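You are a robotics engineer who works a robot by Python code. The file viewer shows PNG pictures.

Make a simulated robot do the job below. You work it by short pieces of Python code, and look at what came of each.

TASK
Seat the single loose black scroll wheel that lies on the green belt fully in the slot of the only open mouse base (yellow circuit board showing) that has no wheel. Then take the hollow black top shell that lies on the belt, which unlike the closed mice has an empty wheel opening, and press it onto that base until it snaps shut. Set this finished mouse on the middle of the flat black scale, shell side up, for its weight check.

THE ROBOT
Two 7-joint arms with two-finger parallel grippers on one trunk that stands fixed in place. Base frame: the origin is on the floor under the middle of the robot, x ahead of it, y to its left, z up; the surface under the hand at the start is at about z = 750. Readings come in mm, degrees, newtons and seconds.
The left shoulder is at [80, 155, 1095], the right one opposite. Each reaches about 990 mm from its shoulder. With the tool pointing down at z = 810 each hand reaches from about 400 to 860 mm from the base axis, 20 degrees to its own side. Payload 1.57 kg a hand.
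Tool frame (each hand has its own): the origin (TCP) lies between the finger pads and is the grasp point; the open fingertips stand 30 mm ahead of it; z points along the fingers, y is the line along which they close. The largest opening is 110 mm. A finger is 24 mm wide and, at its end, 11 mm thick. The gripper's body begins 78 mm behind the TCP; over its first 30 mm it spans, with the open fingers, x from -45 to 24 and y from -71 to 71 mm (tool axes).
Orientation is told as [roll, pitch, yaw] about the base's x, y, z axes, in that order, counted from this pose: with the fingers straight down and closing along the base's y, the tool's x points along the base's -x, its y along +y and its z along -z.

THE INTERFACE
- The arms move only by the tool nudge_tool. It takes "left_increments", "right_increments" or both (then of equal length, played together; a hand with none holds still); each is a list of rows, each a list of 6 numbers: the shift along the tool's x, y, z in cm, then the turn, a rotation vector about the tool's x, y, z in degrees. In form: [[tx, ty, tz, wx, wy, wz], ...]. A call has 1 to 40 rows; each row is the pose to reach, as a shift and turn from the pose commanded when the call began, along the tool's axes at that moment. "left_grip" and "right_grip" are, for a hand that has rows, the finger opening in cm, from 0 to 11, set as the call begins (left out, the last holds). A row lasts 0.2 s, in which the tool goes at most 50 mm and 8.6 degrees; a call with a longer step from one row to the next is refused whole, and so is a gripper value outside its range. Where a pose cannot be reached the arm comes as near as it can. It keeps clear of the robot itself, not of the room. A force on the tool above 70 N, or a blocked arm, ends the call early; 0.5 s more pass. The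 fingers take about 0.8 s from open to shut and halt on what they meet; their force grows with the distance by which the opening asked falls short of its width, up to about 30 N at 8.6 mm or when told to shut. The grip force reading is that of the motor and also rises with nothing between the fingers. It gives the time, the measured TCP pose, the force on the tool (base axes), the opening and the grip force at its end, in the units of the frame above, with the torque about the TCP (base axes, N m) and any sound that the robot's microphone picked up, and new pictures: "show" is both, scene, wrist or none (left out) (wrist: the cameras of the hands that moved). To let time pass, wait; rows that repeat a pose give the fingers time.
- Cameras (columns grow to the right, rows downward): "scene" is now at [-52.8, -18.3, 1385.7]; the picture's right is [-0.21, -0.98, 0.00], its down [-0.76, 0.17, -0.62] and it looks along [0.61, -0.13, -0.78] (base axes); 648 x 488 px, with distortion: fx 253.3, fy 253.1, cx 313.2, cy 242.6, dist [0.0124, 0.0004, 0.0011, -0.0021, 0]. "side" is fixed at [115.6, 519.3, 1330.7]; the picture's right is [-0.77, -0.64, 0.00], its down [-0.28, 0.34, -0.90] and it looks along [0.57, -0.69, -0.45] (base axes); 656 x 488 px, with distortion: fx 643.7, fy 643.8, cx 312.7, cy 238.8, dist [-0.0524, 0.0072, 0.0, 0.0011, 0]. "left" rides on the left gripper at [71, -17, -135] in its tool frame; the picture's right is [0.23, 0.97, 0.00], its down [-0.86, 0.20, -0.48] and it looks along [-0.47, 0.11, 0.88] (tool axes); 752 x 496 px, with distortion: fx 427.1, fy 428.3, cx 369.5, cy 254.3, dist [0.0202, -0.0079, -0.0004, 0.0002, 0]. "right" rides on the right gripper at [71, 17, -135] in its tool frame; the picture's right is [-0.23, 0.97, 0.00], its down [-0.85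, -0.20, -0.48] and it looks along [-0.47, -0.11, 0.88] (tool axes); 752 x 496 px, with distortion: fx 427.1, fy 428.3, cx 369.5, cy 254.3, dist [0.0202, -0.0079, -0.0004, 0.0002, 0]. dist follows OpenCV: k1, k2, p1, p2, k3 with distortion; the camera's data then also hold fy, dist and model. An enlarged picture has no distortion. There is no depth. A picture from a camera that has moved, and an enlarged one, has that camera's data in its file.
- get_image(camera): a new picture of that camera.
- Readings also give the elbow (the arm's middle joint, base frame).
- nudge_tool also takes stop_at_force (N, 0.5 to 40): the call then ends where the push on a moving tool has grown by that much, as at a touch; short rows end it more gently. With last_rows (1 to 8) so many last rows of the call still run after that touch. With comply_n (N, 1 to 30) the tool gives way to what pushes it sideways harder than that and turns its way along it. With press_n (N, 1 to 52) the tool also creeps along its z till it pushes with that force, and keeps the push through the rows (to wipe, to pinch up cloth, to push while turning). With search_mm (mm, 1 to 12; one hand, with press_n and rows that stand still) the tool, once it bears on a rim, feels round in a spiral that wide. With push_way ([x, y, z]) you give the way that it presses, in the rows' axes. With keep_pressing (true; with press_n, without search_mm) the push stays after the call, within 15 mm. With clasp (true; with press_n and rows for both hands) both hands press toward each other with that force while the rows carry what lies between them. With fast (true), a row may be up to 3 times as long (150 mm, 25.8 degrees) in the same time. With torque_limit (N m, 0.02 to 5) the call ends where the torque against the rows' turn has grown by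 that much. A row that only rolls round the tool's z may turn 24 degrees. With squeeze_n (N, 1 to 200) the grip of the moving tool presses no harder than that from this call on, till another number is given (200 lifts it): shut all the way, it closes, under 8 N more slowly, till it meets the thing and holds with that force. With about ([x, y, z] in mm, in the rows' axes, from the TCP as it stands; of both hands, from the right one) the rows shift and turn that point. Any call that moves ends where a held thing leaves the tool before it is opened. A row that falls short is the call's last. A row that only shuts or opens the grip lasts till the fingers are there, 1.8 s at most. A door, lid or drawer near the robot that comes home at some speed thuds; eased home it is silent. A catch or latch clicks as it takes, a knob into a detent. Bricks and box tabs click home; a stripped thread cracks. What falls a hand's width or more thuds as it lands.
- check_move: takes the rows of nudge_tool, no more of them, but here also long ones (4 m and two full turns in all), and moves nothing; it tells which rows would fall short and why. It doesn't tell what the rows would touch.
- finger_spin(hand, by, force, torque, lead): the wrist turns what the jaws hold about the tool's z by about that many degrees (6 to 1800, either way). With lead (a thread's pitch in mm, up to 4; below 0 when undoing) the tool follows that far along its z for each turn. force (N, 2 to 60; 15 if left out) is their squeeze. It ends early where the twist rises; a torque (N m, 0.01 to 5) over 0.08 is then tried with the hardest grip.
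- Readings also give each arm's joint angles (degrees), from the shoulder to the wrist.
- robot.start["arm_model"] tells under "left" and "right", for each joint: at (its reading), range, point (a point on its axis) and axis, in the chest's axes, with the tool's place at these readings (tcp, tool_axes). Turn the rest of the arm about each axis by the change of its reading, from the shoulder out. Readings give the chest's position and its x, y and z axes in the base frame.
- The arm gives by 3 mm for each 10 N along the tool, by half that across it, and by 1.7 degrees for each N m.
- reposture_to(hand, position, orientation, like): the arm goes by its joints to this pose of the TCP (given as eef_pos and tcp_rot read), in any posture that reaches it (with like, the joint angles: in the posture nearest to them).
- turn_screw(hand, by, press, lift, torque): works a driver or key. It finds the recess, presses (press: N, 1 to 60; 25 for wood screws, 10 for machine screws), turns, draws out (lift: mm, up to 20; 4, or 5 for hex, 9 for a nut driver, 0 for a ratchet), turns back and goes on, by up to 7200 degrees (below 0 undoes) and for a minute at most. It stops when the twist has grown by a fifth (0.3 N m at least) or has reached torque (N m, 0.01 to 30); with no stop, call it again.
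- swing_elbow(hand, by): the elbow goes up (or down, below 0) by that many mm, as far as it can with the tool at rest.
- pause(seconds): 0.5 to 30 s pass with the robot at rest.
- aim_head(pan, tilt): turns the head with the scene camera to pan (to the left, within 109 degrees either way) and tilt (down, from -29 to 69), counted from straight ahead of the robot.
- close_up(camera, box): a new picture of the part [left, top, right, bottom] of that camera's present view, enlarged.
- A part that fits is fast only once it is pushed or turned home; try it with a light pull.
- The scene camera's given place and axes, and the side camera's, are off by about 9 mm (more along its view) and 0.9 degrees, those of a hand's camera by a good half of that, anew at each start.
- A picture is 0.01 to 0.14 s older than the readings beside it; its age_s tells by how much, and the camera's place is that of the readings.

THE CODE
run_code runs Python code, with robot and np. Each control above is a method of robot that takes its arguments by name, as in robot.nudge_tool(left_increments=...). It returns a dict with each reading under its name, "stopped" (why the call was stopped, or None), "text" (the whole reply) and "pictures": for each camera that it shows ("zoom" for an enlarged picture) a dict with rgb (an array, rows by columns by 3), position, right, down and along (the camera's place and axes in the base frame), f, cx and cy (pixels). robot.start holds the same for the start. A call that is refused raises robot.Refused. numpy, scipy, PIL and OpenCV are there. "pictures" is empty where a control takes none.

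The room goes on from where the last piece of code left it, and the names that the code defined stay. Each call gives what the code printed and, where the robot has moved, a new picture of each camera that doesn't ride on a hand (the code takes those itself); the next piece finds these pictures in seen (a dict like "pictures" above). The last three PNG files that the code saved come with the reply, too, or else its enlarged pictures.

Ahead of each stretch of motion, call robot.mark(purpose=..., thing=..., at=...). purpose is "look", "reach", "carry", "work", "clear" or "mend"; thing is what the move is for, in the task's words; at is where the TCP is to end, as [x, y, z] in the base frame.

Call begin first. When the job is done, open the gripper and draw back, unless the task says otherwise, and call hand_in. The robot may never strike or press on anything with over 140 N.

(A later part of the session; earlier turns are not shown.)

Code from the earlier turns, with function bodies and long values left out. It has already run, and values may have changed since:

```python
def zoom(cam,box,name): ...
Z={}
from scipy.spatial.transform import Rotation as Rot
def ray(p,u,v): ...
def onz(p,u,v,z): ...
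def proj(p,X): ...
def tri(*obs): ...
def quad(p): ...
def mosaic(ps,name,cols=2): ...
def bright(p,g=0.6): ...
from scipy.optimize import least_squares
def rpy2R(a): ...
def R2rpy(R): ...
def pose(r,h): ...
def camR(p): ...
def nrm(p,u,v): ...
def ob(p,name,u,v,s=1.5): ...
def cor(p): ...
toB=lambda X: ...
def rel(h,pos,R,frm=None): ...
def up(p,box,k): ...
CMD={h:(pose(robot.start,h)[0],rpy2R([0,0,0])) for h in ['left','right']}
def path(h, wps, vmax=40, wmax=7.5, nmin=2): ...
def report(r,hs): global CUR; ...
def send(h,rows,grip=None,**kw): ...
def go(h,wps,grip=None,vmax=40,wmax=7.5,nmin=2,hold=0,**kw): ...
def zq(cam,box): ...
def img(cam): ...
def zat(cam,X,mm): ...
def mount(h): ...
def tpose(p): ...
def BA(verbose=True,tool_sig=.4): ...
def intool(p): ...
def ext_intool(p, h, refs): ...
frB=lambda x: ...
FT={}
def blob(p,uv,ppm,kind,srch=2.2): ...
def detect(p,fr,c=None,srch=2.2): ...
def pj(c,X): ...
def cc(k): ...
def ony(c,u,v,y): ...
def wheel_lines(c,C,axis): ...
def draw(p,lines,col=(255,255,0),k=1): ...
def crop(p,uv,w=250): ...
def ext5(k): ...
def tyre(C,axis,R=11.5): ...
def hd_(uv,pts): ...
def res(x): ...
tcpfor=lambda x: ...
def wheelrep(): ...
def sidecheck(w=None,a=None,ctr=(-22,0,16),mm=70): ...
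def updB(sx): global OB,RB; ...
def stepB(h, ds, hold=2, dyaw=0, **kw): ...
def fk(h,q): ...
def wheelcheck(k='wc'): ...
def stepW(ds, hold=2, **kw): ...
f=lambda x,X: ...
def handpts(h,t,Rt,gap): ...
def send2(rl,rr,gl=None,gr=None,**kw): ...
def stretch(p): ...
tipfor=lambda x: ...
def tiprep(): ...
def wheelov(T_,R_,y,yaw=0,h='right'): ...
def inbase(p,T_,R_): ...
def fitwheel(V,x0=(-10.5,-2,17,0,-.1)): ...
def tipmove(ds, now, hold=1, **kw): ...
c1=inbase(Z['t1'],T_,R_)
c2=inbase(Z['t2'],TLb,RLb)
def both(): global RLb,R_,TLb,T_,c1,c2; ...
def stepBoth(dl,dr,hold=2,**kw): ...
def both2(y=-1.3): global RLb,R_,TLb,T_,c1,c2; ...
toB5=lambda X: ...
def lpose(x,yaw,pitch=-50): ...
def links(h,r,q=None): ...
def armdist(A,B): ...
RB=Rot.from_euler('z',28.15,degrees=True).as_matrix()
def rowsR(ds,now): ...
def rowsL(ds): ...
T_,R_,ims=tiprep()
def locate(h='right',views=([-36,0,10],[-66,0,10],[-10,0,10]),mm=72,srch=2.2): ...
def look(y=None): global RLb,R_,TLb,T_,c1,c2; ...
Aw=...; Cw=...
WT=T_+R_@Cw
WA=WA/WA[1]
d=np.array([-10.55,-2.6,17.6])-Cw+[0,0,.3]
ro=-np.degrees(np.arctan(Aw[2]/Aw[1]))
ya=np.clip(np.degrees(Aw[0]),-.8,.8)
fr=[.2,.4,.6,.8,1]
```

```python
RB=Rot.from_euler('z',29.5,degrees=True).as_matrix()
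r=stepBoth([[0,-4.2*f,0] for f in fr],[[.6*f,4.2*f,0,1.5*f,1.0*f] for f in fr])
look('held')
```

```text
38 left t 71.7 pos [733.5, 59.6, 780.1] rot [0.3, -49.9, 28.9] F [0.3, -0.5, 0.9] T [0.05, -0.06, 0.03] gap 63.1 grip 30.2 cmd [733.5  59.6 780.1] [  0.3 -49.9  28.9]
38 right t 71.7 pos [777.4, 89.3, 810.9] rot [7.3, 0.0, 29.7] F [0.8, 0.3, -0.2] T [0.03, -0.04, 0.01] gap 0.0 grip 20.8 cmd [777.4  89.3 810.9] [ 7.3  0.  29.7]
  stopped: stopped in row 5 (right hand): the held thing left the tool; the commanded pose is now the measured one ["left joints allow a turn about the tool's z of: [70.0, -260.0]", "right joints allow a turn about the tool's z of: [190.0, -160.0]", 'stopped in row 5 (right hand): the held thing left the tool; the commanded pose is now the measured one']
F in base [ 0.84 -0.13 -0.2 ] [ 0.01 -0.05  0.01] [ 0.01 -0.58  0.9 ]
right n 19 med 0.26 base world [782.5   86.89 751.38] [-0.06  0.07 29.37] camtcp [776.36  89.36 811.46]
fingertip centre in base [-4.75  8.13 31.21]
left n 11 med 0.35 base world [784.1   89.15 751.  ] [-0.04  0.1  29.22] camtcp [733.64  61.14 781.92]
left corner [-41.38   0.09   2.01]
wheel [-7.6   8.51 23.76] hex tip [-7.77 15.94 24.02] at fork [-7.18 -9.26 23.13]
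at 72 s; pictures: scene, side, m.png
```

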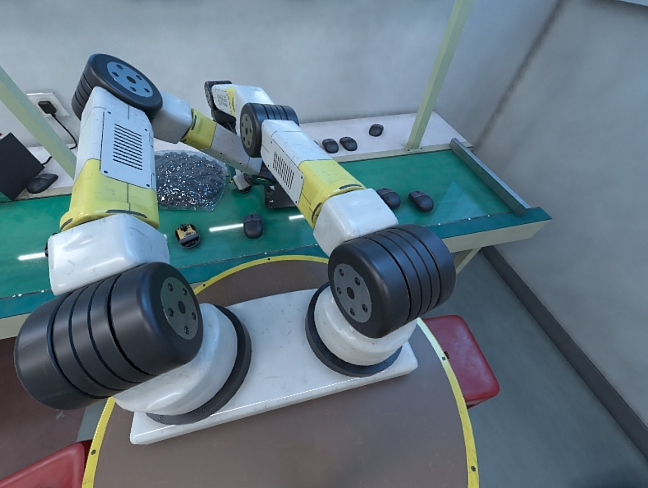

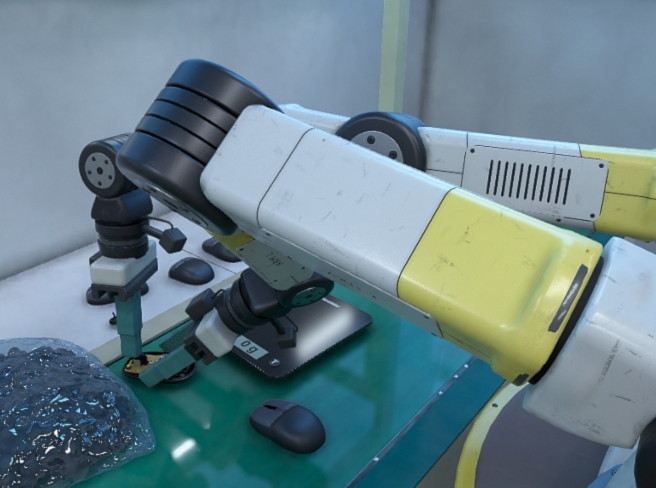

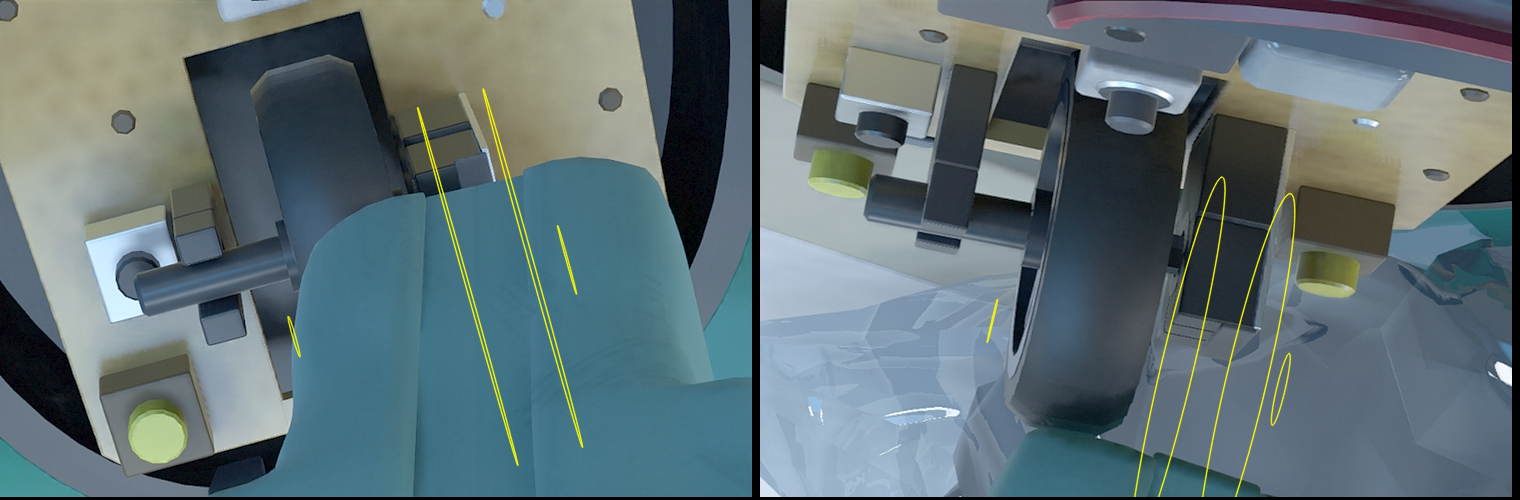

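```python
Cw,Aw=fitwheel([(c1,[(251,92),(265,69),(328,54),(352,63),(370,105),(383,150),(258,140),(276,220)],(141,295)),
 (c2,[(427,130),(417,210),(400,300),(377,400),(372,418),(345,432),(264,426),(245,400),(258,300),(283,160)],(109,197))],(-10.6,0,17.5,0,0))
mosaic([draw(Z['t1'],wheel_lines(c1,Cw,Aw)),draw(Z['t2'],wheel_lines(c2,Cw,Aw)),bright(zat('left',frB([-10.5,0,24]),50),.5),img('right')],'m')
print(r['text'])
```

```text
centre [-10.78  -0.08  18.01] yaw,tilt [ 0.02 -1.93] hex tip [-10.77   7.32  17.76] long tip [-10.78 -13.52  18.46] 12.22150117593619
time: 71.7
left_eef_pos: [733.5, 59.6, 780.1]
left_tcp_rot: [0.3, -49.9, 28.9]
left_ft_force: [0.3, -0.5, 0.9]
left_torque: [0.05, -0.06, 0.03]
left_finger_gap: 63.1
left_grasp_force: 30.2
left_joint angles: [8.0, 72.1, 35.6, 98.1, 52.8, -70.8, -46.6]
left_elbow: [462.7, 201.3, 1176.9]
right_eef_pos: [777.4, 89.3, 810.9]
right_tcp_rot: [7.3, 0.0, 29.7]
right_ft_force: [0.8, 0.3, -0.2]
right_torque: [0.03, -0.04, 0.01]
right_finger_gap: 0.0
right_grasp_force: 20.8
right_joint angles: [-15.3, 85.5, 6.2, 21.8, -8.1, 76.9, -11.2]
right_elbow: [460.2, -47.5, 1105.7]
left joints allow a turn about the tool's z of: [70.0, -260.0]
right joints allow a turn about the tool's z of: [190.0, -160.0]
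chest position: [84.9, -0.2, 1094.4]
chest axes: [[1.0, -0.0001, -0.0044], [0.0001, 1.0, -0.0004], [0.0044, 0.0004, 1.0]]
head pan, tilt: [-12.3, 51.2]
stopped in row 5 (right hand): the held thing left the tool; the commanded pose is now the measured one
at 72 s; pictures: m.png
```

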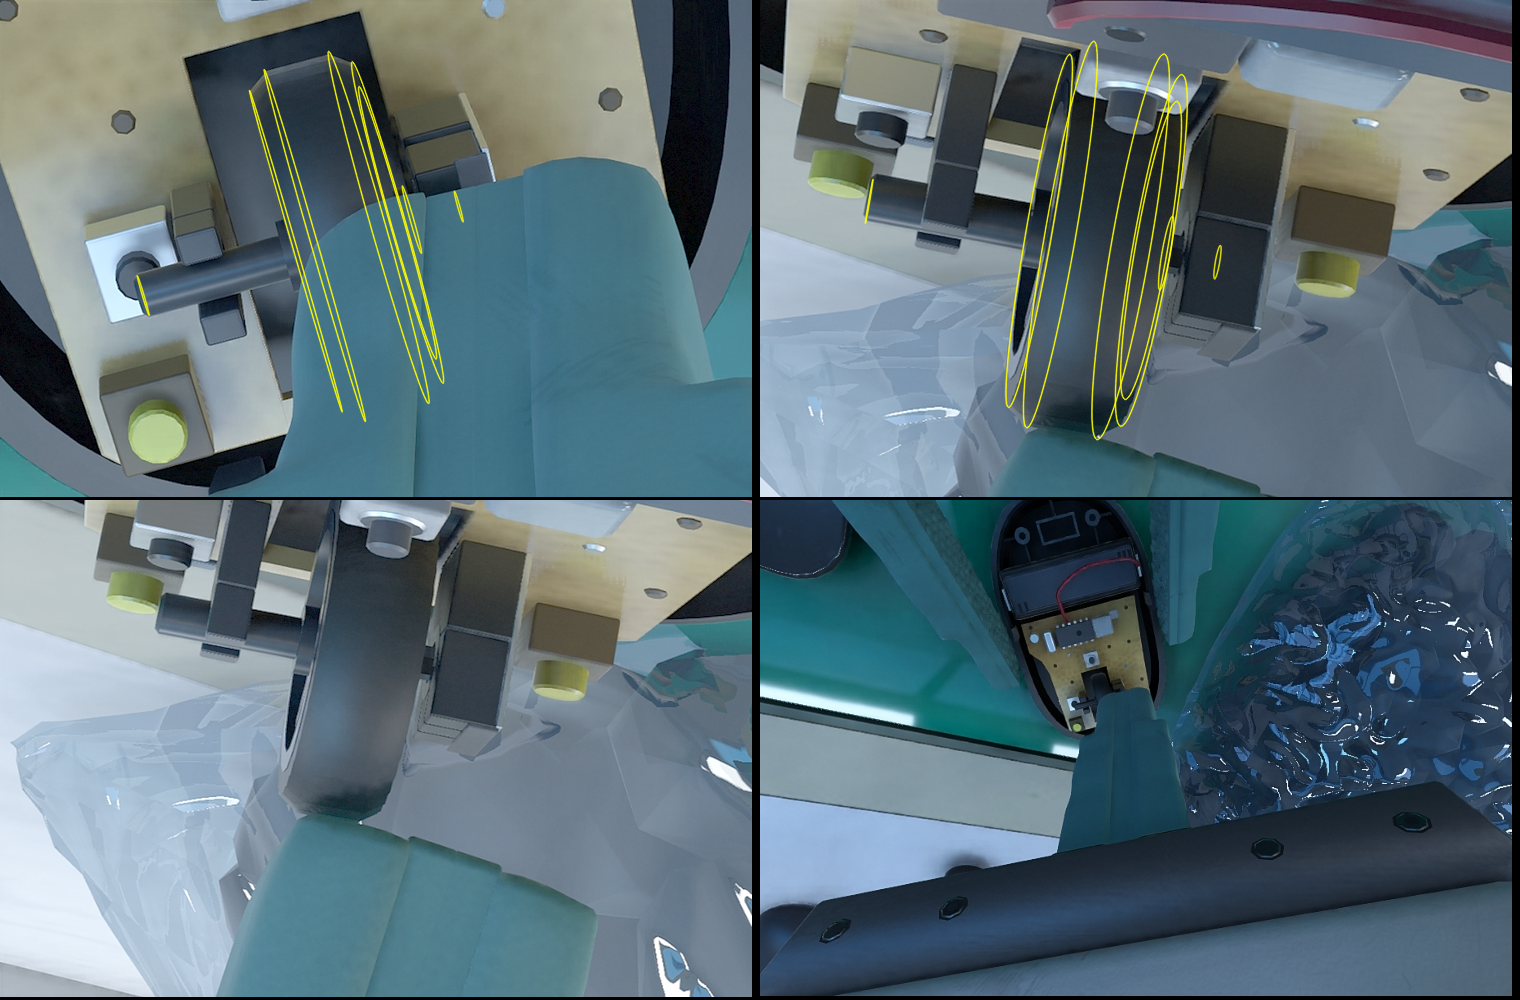

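```python
OB=np.array([783.0,87.8,751.6]);RB=Rot.from_euler('z',29.3,degrees=True).as_matrix()
now=R_.T@(np.array([0,0,30])-T_)
robot.mark(purpose='work',thing='check the seated scroll wheel with a light pull',at=(CMD['right'][0]+RB@(np.array([-8.5,0,24])-now)).tolist())
rows=rowsR([[-5,7.5,33,-1.5,0],[-6,5.5,34,-3.5,-.1],[-7,3,34,-5.5,-.2],[-8,1,33.5,-7,-.3],[-8.5,0,31.5,-7.5,-.4],[-8.5,0,28,-7.5,-.4],[-8.5,0,25,-7.5,-.4],[-8.5,0,24.2,-7.5,-.4]],now)
r=send('right',rows+rows[-1:],grip=2.0)
look(0)
```

```text
39 right t 73.7 pos [773.4, 82.1, 805.1] rot [0.1, -0.1, 29.3] F [-0.6, 0.3, 0.2] T [0.03, 0.0, -0.03] gap 19.9 grip 0.0 cmd [776.18  83.78 804.13] [-0.2   0.03 29.3 ]
  stopped: None ["right joints allow a turn about the tool's z of: [190.0, -170.0]"]
right n 16 med 0.17 base world [782.29  88.6  751.29] [-0.03  0.07 29.3 ] camtcp [772.92  83.81 805.45]
fingertip centre in base [-11.05  -0.18  25.12]
left n 10 med 0.32 base world [784.36  89.68 750.85] [-0.02  0.09 29.16] camtcp [733.52  61.42 781.94]
left corner [-41.87   0.01   2.18]
at 74 s; pictures: scene, side, m.png
```

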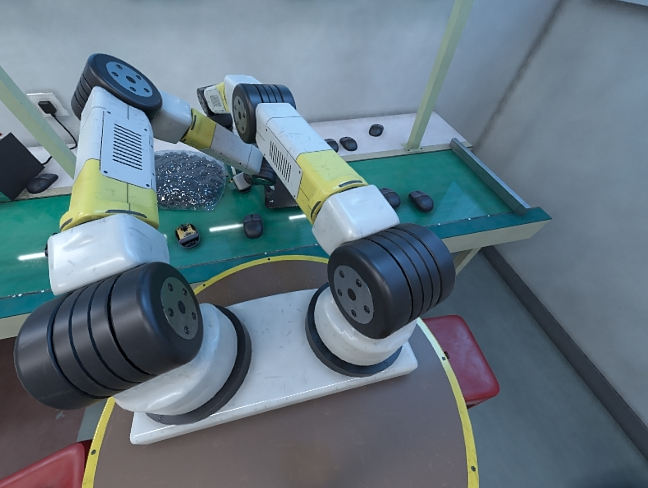

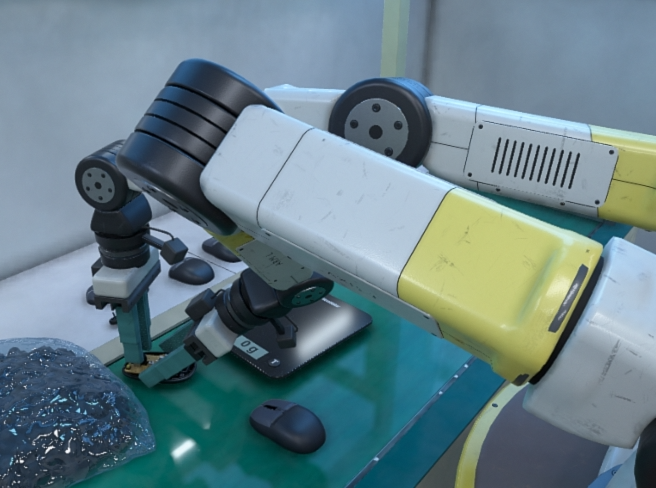

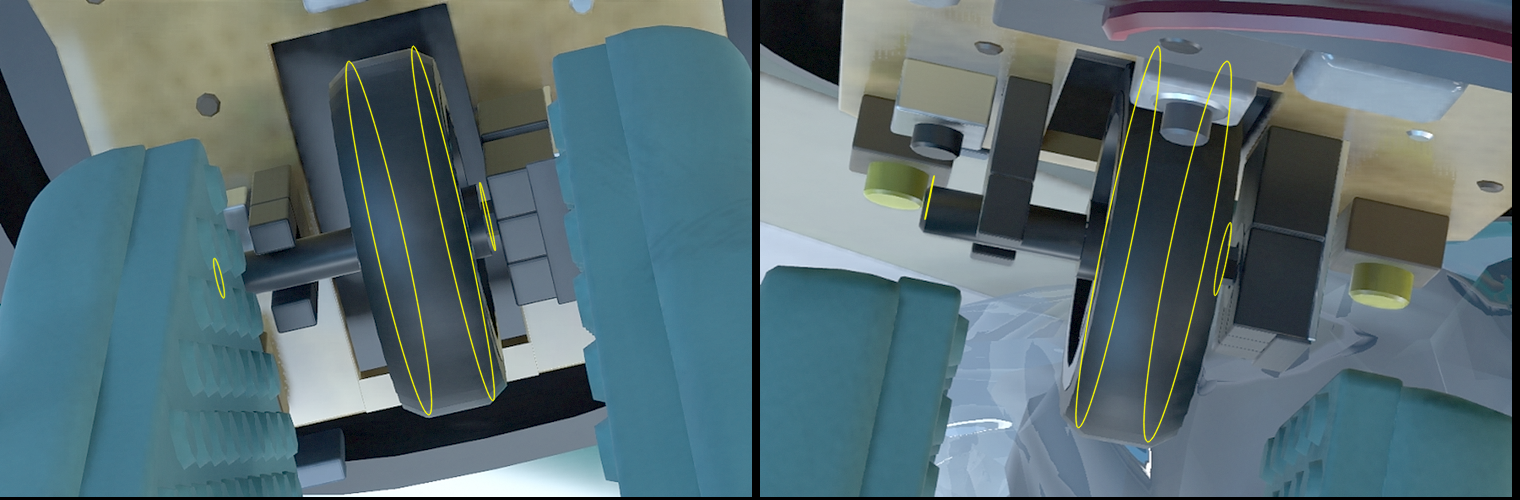

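```python
r=stepB('right',[[0,.1,-.5],[0,.2,-.8]],hold=1,grip=0,squeeze_n=12)
print('F in base',RB.T@np.array(r['right_ft_force']),RB.T@np.array(r['left_ft_force']))
r=stepB('right',[[0,-.7,0],[0,-1.4,0],[0,-2.0,0]],hold=2)
print('F in base',RB.T@np.array(r['right_ft_force']),RB.T@np.array(r['left_ft_force']))
look(0)
```

```text
40 right t 76.0 pos [773.4, 81.7, 804.7] rot [0.0, 0.0, 29.2] F [0.4, -0.8, 0.5] T [0.01, 0.0, -0.01] gap 5.7 grip 13.4 cmd [776.08  83.95 803.33] [-0.2   0.03 29.3 ]
  stopped: None ["right joints allow a turn about the tool's z of: [190.0, -170.0]"]
F in base [-0.04 -0.89  0.5 ] [ 0.48 -0.16 -0.1 ]
41 right t 77.1 pos [773.8, 83.8, 804.8] rot [0.1, 0.2, 29.3] F [-3.9, 1.5, 2.9] T [0.02, 0.17, 0.0] gap 5.7 grip 12.8 cmd [777.06  82.21 803.33] [-0.2   0.03 29.3 ]
  stopped: None ["right joints allow a turn about the tool's z of: [180.0, -170.0]"]
F in base [-2.67  3.22  2.9 ] [ 1.18 -1.58 -0.1 ]
right n 19 med 0.15 base world [784.14  88.43 752.78] [-0.07  0.04 29.2 ] camtcp [774.77  83.37 806.59]
fingertip centre in base [-11.27  -0.42  24.79]
left n 11 med 0.31 base world [784.58  89.02 751.92] [ 0.04  0.06 29.17] camtcp [734.08  60.99 782.81]
left corner [-41.44   0.11   2.  ]
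at 77 s; pictures: scene, side, m.png
```

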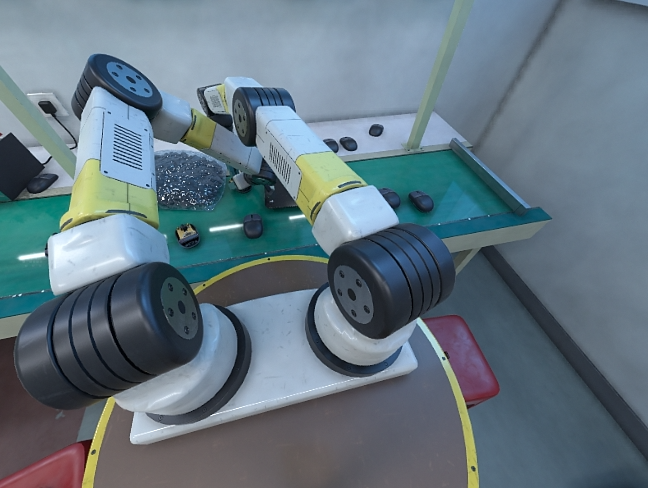

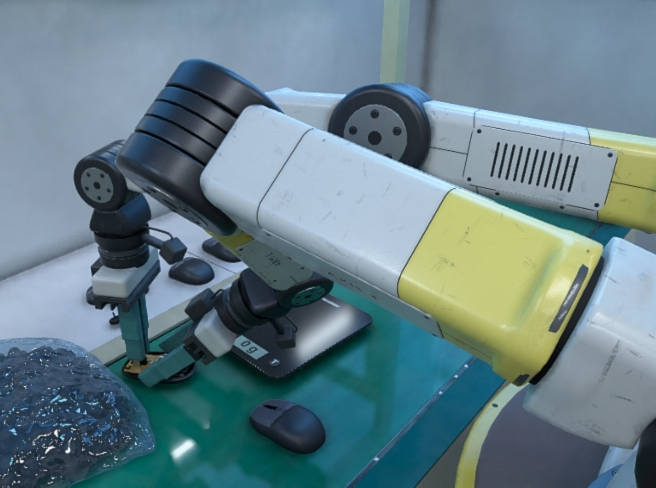

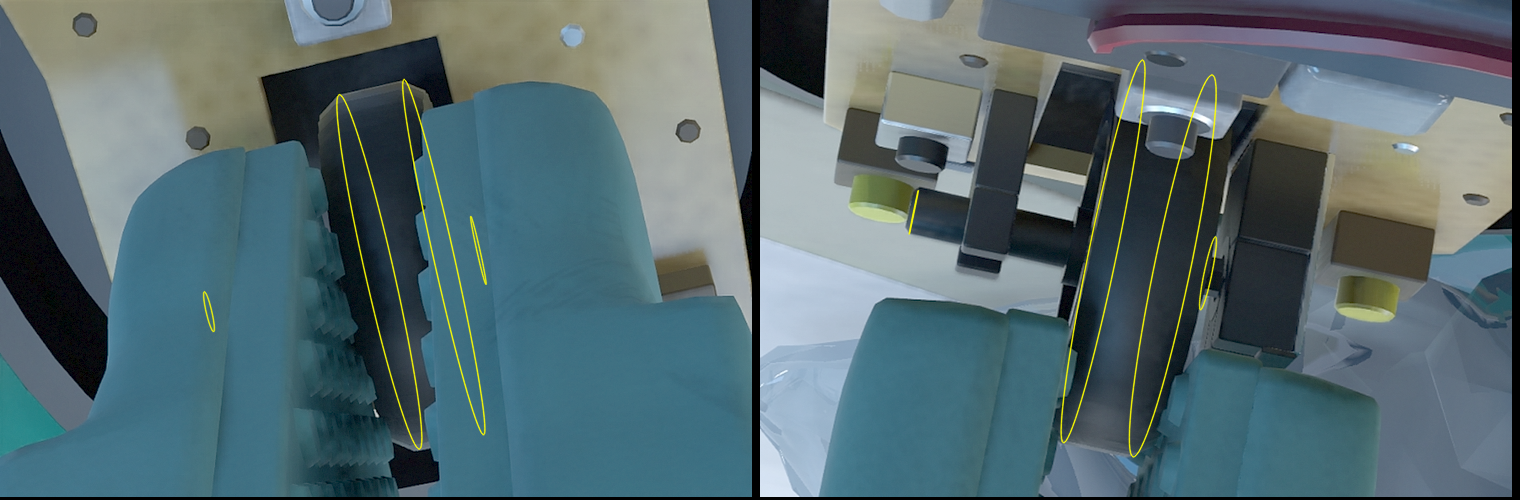

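```python
r=stepB('right',[[-.4,1.2,0],[-.8,2.4,0]],hold=0)
robot.mark(purpose='clear',thing='seated scroll wheel',at=[690,-290,890])
r=stepB('right',[[0,0,0],[0,0,0],[0,-.2,0],[0,-.4,1],[0,-.4,5],[0,-.4,12],[0,-1,22]],hold=0,grip=4.0,squeeze_n=200)
look(0)
```

```text
42 right t 77.7 pos [773.3, 83.8, 804.8] rot [0.0, 0.0, 29.2] F [-1.6, -0.6, 2.6] T [0.01, 0.02, 0.02] gap 5.7 grip 12.8 cmd [775.19  83.91 803.33] [-0.2   0.03 29.3 ]
  stopped: None ["right joints allow a turn about the tool's z of: [180.0, -170.0]"]
43 right t 80.1 pos [775.1, 81.8, 828.3] rot [-0.1, 0.0, 29.2] F [-0.2, -0.6, 0.0] T [0.01, 0.03, 0.02] gap 39.8 grip 0.1 cmd [775.68  83.04 825.33] [-0.2   0.03 29.3 ]
  stopped: None ["right joints allow a turn about the tool's z of: [190.0, -170.0]"]
right n 20 med 0.27 base world [782.65  87.24 750.47] [-0.09  0.05 29.3 ] camtcp [774.83  81.15 826.84]
fingertip centre in base [-10.42  -2.25  47.34]
left n 12 med 0.55 base world [782.63  88.55 751.42] [-0.04  0.08 29.36] camtcp [732.31  60.46 782.28]
left corner [-41.31   0.11   1.96]
at 80 s; pictures: scene, side, m.png
```

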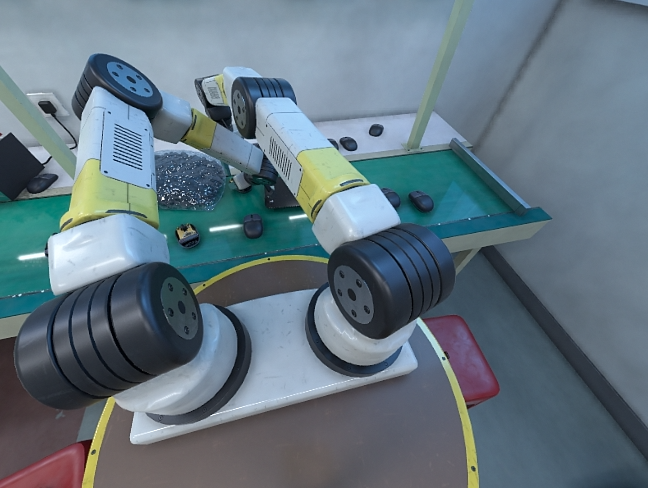

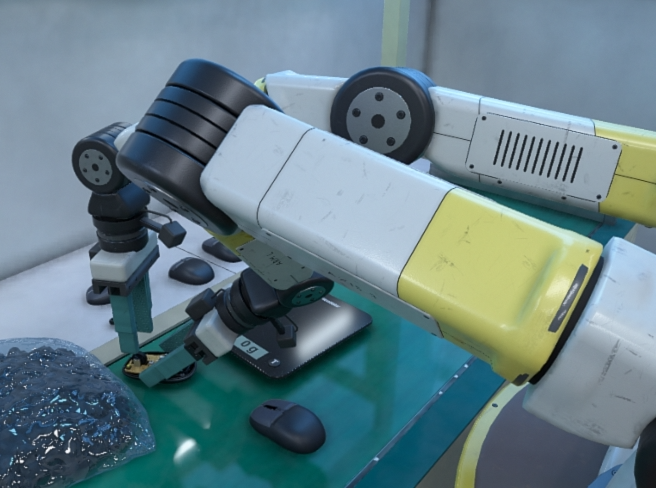

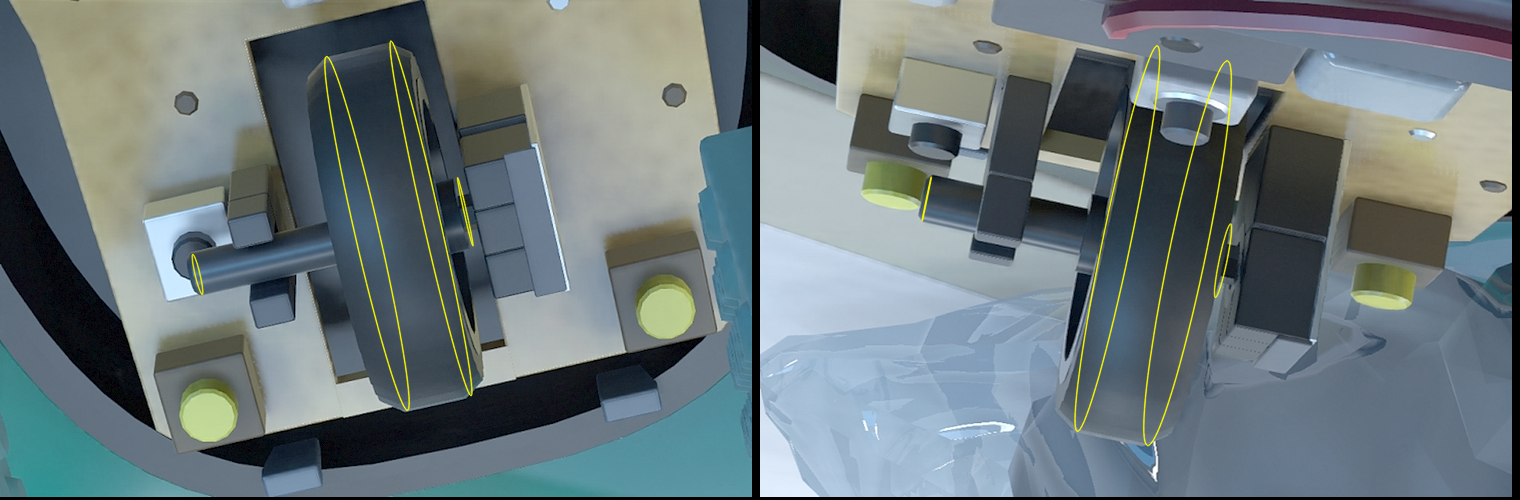

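```python
Cw,Aw=fitwheel([(c1,[(308,78),(323,57),(391,41),(410,52),(425,100),(482,355),(472,392),(407,410),(382,394),(328,225)],(198,274)),
 (c2,[(484,135),(470,220),(446,330),(420,422),(392,446),(318,431),(298,408),(312,330),(345,160)],(165,199))],(-10.6,0,17.5,0,0))
c=cor(Z['lb2']);pts=dict(H1=(125,46),H2=(192,175),H3=(245,229),H4=(401,68),H5=(477.5,34),H6=(513,175),S1=(247,126),S2=(453,132),LR=(259,399),LL=(518,292))
f=lambda x,X:x[:3]+Rot.from_euler('z',x[3],degrees=True).as_matrix()@X
def refcam(p,x):
    c=cor(p);q=dict(c);Rz=Rot.from_euler('z',x[3],degrees=True).as_matrix();q['position']=Rz.T@(c['position']-x[:3])
    for k in ['right','down','along']: q[k]=Rz.T@c[k]
    return q
s=least_squares(lambda x:np.ravel([pj(c,f(x,FT[n][0]))[0]-uv for n,uv in pts.items()]),np.r_[598,412,751.7,37])
q=refcam(Z['lb4'],s.x)
Zq=zq('scene',[178,222,198,238]);cq_=cor(Zq);x0=np.array([565,258,751.7,24.])
Z['q2']=crop(Z['cq'],(275,170),300);cq_=cor(Z['q2'])
pq={'LL':(182.5,143),'LR':(322.5,86),'H3':(341.5,161),'H2':(377,177.5),'H6':(191.5,198.5),'S2':(229.5,212),'H5':(224.5,247),'H4':(266,230),'H7':(234.5,292.5),'BL':(308.5,393.5),'BR':(439.5,337)}
c=cor(Z['cq']);s2=least_squares(lambda x:np.r_[np.ravel([pj(c,f(x,FT[n][0]))[0]-uv for n,uv in pq.items()]),x[2]-751.7],x0,loss='soft_l1');print(s2.x,np.abs(s2.fun).max())
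q2=refcam(Z['q2'],s2.x);ay=np.array([0,1.,0])
mosaic([draw(Z['lb4'],wheel_lines(q,np.array([-10.55,y,17.55]),ay)) for y in (-.1,.4)]+[draw(Z['q2'],[wheel_lines(q2,np.array([-10.55,y,17.55]),ay)[i] for i in (0,3,7)]) for y in (-.1,.4)],'m')
```

```text
centre [-10.71  -0.02  17.67] yaw,tilt [-0.85  0.38] hex tip [-10.82   7.38  17.72] long tip [-10.51 -13.47  17.59] 7.216805750957619
[564.77 257.49 752.27  21.11] 1.5708364206642216
at 80 s; pictures: m.png
```

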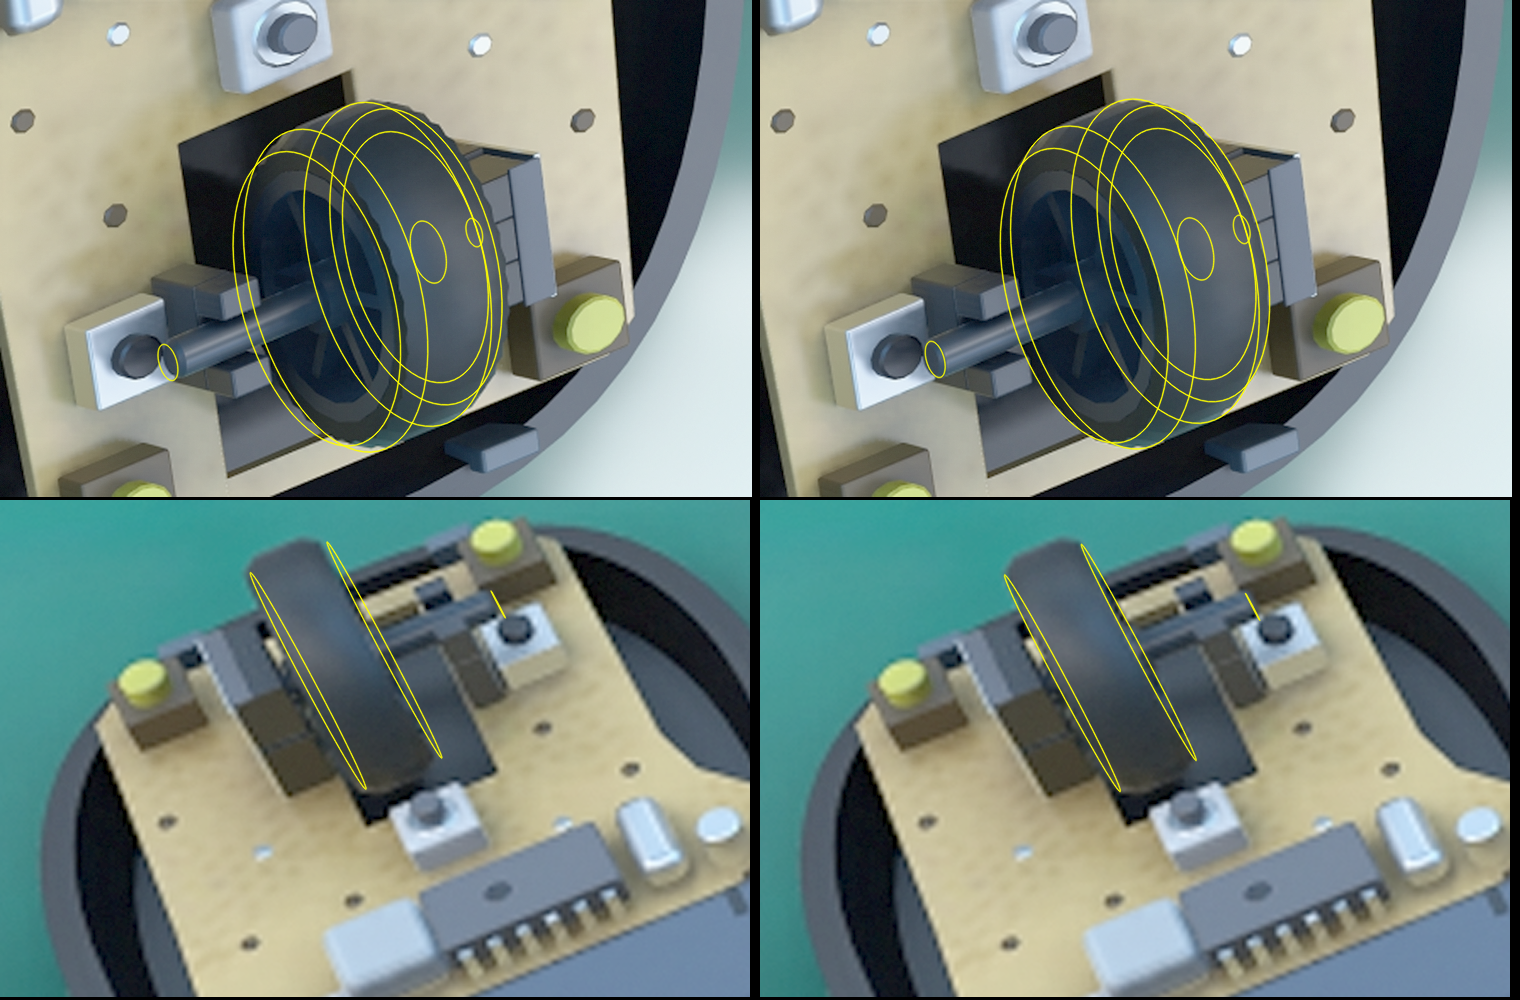

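```python
now=R_.T@(np.array([0,0,30])-T_)
robot.mark(purpose='work',thing='squeeze the scroll wheel fully home',at=(CMD['right'][0]+RB@(np.array([-14,-1.6,17.1])-now)).tolist())
rows=rowsR([[-11,-2.1,44,0,0],[-12,-1.9,39,0,0],[-13,-1.7,33,0,0],[-13.7,-1.6,27,0,0],[-14,-1.6,22.5,0,0],[-14,-1.6,19.5,0,0],[-14,-1.6,18,0,0],[-14,-1.6,17.2,0,0]],now)
r=send('right',rows+rows[-1:],grip=3.0,stop_at_force=6)
look(0)
```

```text
44 right t 82.3 pos [768.4, 81.3, 795.6] rot [-0.3, -0.2, 29.3] F [-0.6, 0.1, 0.5] T [-0.02, 0.01, 0.05] gap 29.8 grip 0.0 cmd [772.24  81.86 795.19] [-0.2   0.03 29.3 ]
  stopped: None ["right joints allow a turn about the tool's z of: [190.0, -170.0]"]
right n 15 med 0.32 base world [782.17  86.7  751.17] [-0.1   0.02 29.25] camtcp [768.79  80.89 795.79]
fingertip centre in base [-14.95   0.59  15.6 ]
left n 9 med 0.31 base world [782.62  88.67 751.43] [-0.06  0.07 29.4 ] camtcp [732.32  60.54 782.27]
left corner [-41.32   0.1    1.95]
at 82 s; pictures: scene, side, m.png
```

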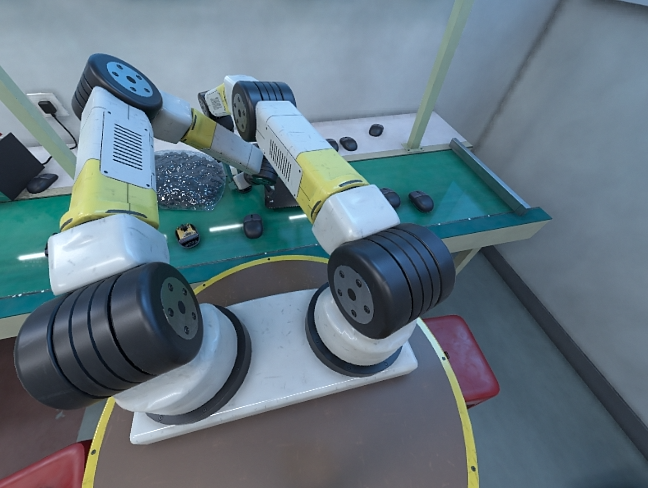

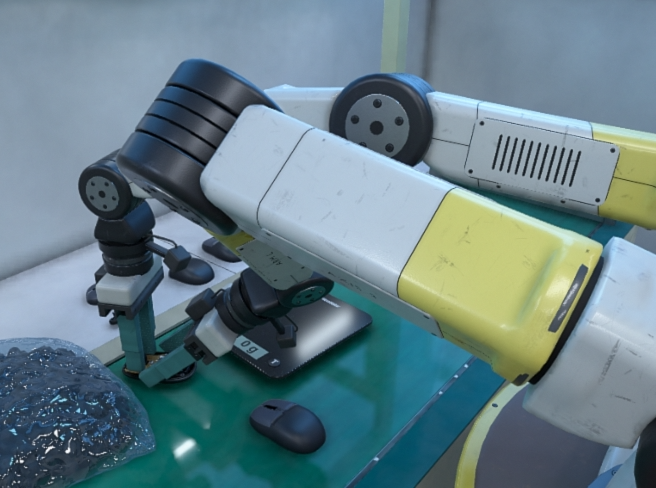

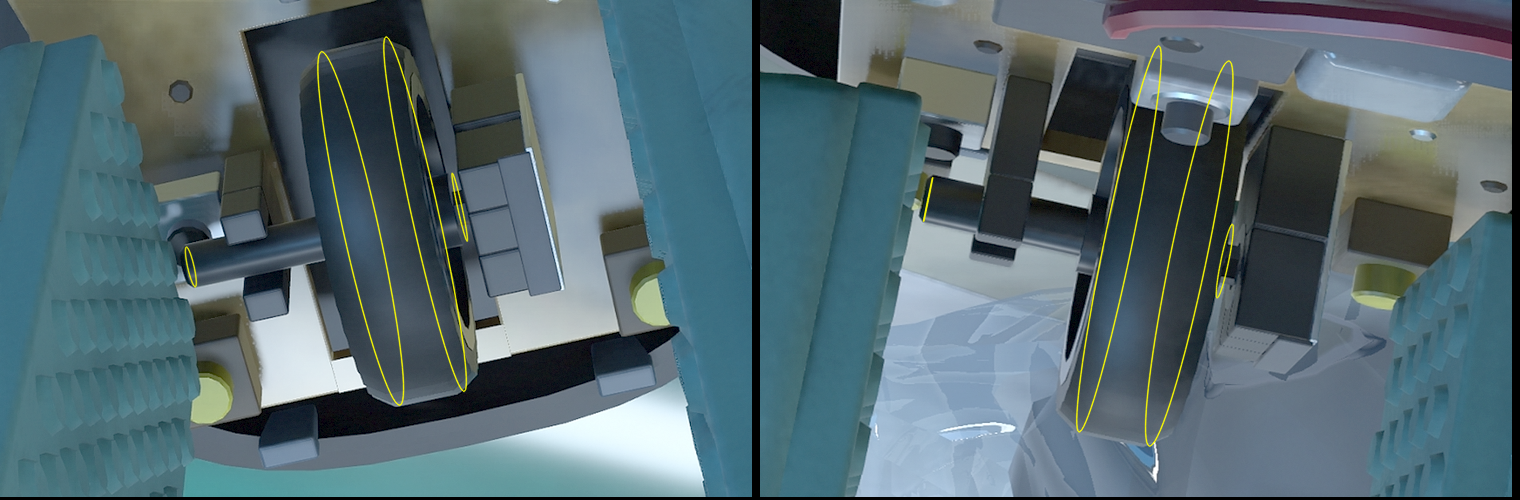

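```python
r=stepB('right',[[0,-1.2,.8],[0,-2,1.0]],hold=2,grip=0,squeeze_n=25)
print('F in base',RB.T@np.array(r['right_ft_force']),RB.T@np.array(r['left_ft_force']))
look(0.4)
```

```text
45 right t 83.9 pos [770.1, 79.4, 796.0] rot [-0.1, -0.2, 29.2] F [0.5, 0.8, -1.6] T [-0.04, -0.04, 0.01] gap 20.8 grip 23.2 cmd [773.22  80.11 796.19] [-0.2   0.03 29.3 ]
  stopped: None ["right joints allow a turn about the tool's z of: [190.0, -170.0]"]
F in base [ 0.83  0.45 -1.6 ] [ 0.28 -0.73  1.7 ]
right n 14 med 0.3 base world [783.02  87.77 753.37] [-0.02  0.05 29.28] camtcp [770.42  80.01 798.61]
fingertip centre in base [-15.19  -1.33  16.21]
left n 9 med 0.45 base world [782.82  88.63 751.63] [-0.04 -0.02 29.28] camtcp [732.24  60.45 782.48]
left corner [-41.56   0.12   2.04]
at 87 s; pictures: scene, side, m.png
```

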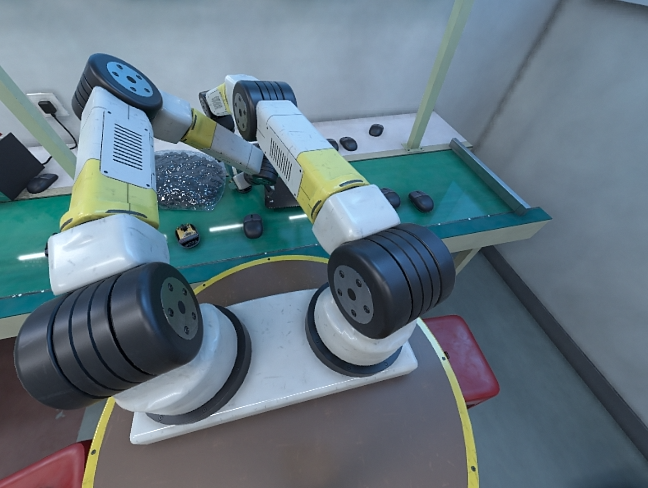

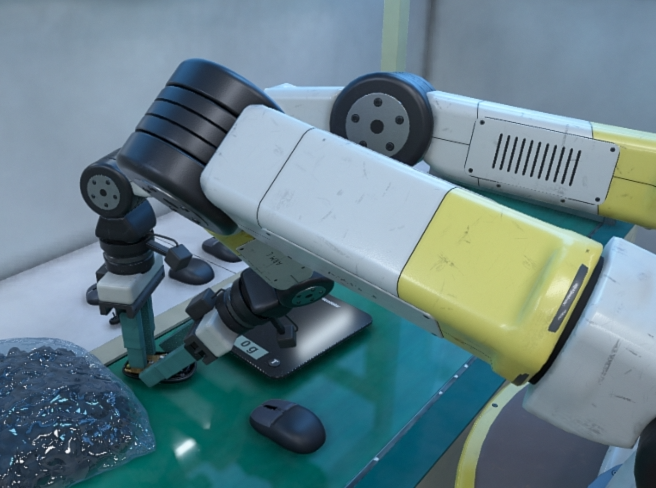

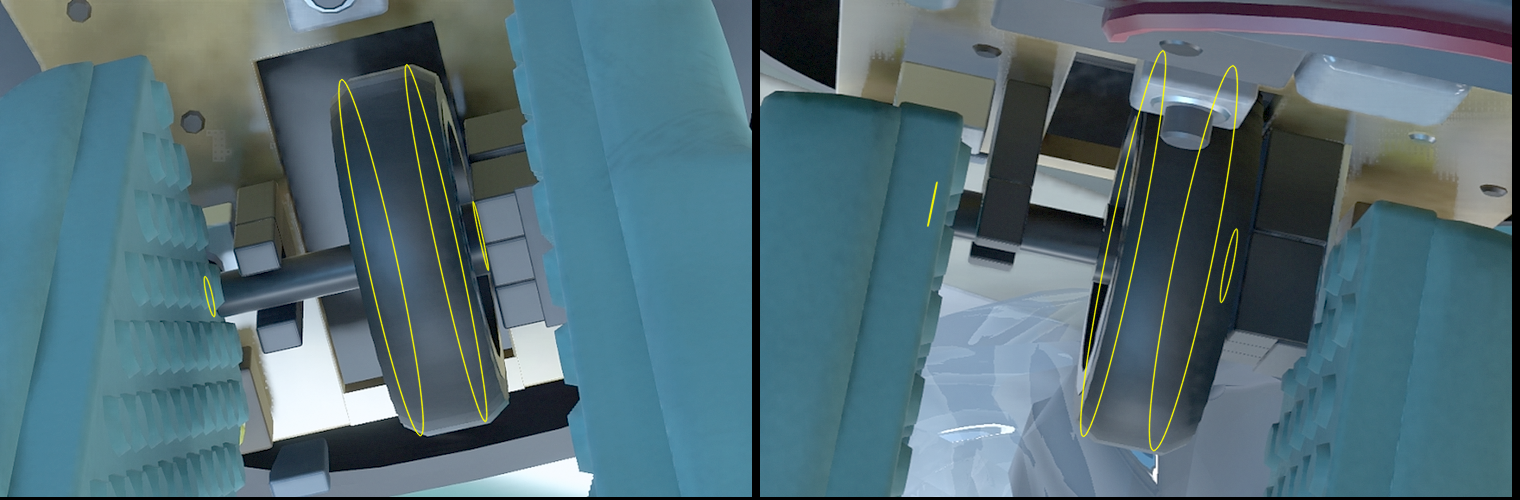

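```python
robot.mark(purpose='clear',thing='seated scroll wheel',at=[690,-290,890])
r=stepB('right',[[0,0,0],[0,0,0],[0,0,0],[0,0,.5],[0,0,4],[0,0,11],[0,0,20],[0,-1,30]],hold=0,grip=3.4,squeeze_n=200)
look(0.4)
```

```text
46 right t 89.8 pos [770.7, 79.0, 825.7] rot [-0.1, -0.1, 29.2] F [0.2, 0.4, -0.6] T [-0.03, -0.04, -0.02] gap 34.2 grip 0.1 cmd [773.71  79.24 826.19] [-0.2   0.03 29.3 ]
  stopped: None ["right joints allow a turn about the tool's z of: [190.0, -170.0]"]
right n 17 med 0.26 base world [782.32  87.25 751.  ] [-0.05  0.04 29.28] camtcp [769.95  78.44 826.13]
fingertip centre in base [-15.56  -2.43  46.1 ]
left n 11 med 0.39 base world [782.8   88.76 751.37] [-0.08  0.01 29.36] camtcp [732.31  60.54 782.24]
left corner [-41.53   0.08   2.01]
at 90 s; pictures: scene, side, m.png
```

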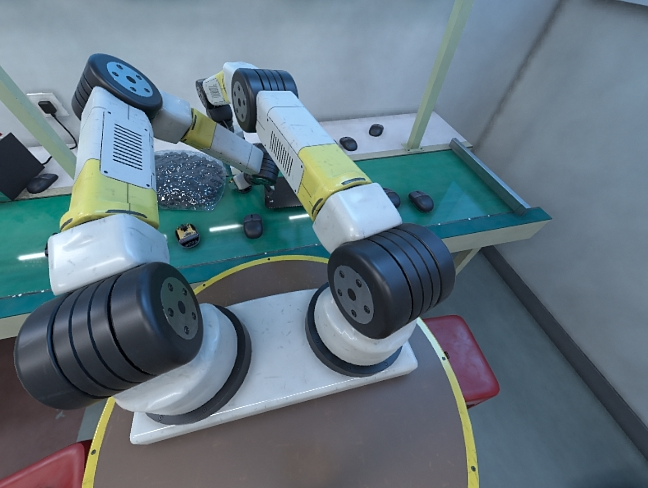

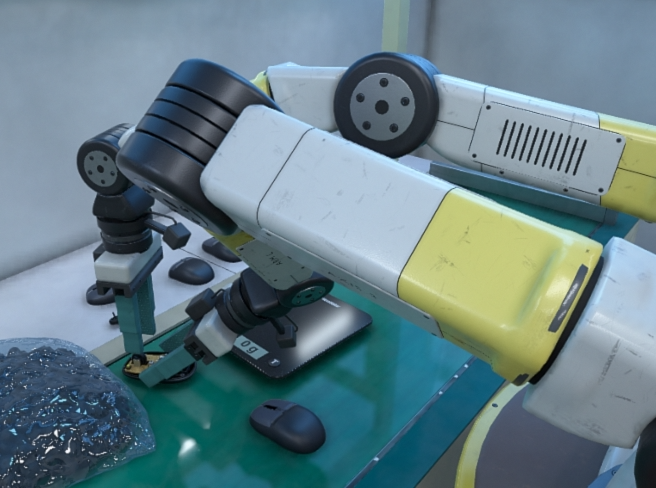

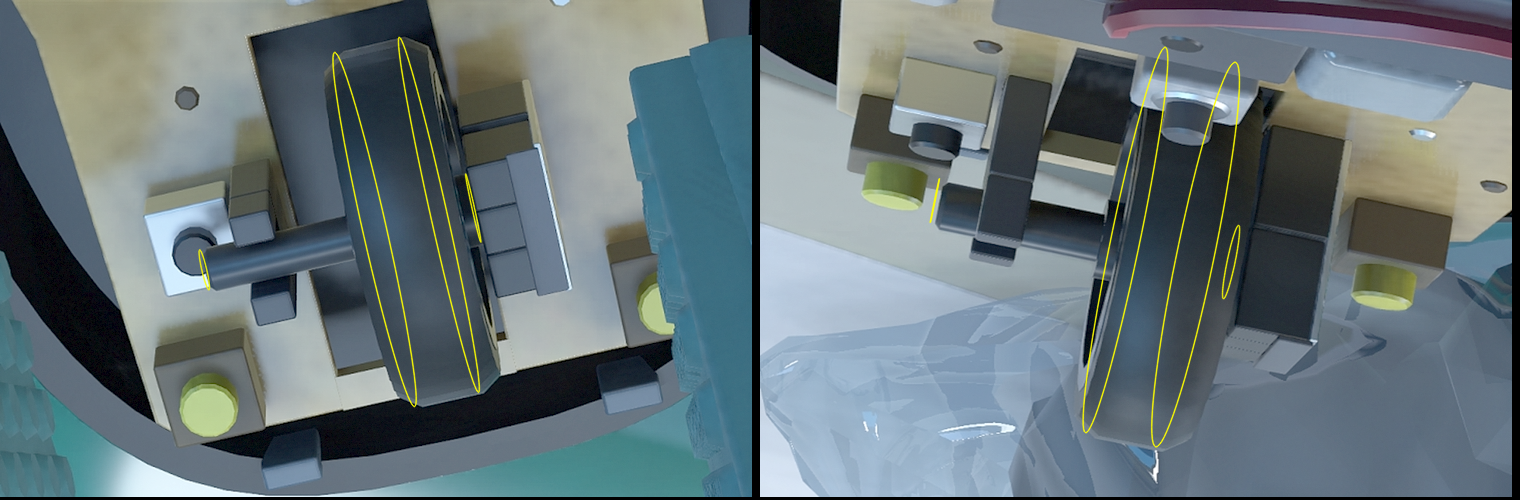

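```python
Cw,Aw=fitwheel([(c1,[(324,76),(339,53),(406,38),(428,49),(443,100),(499,352),(488,390),(423,406),(399,392),(353,225)],(210,269))
 ,(c2,[(501,135),(485,225),(463,330),(434,425),(408,446),(338,432),(320,410),(331,300),(364,160)],(181,205))],(-10.6,0,17.5,0,0))
Z['sh2']=zat('side',[555,62,770],70);Z['ch2']=zat('scene',[555,62,770],70)
Z['ch2']=crop(Z['ch2'],pj(cor(Z['ch2']),np.array([555,62,770.]))[0],330)
Z['bo1']=zat('right',frB([-20,0,8]),110);Z['bo2']=zat('right',frB([-62,0,8]),110);TB46=(T_.copy(),R_.copy())
mosaic([bright(Z[k]) for k in ['sh2','ch2','bo1','bo2']],'m')
```

```text
centre [-10.48   0.86  17.42] yaw,tilt [-0.64 -0.53] hex tip [-10.56   8.26  17.35] long tip [-10.33 -12.59  17.55] 9.294509086279696
at 90 s; pictures: m.png
```

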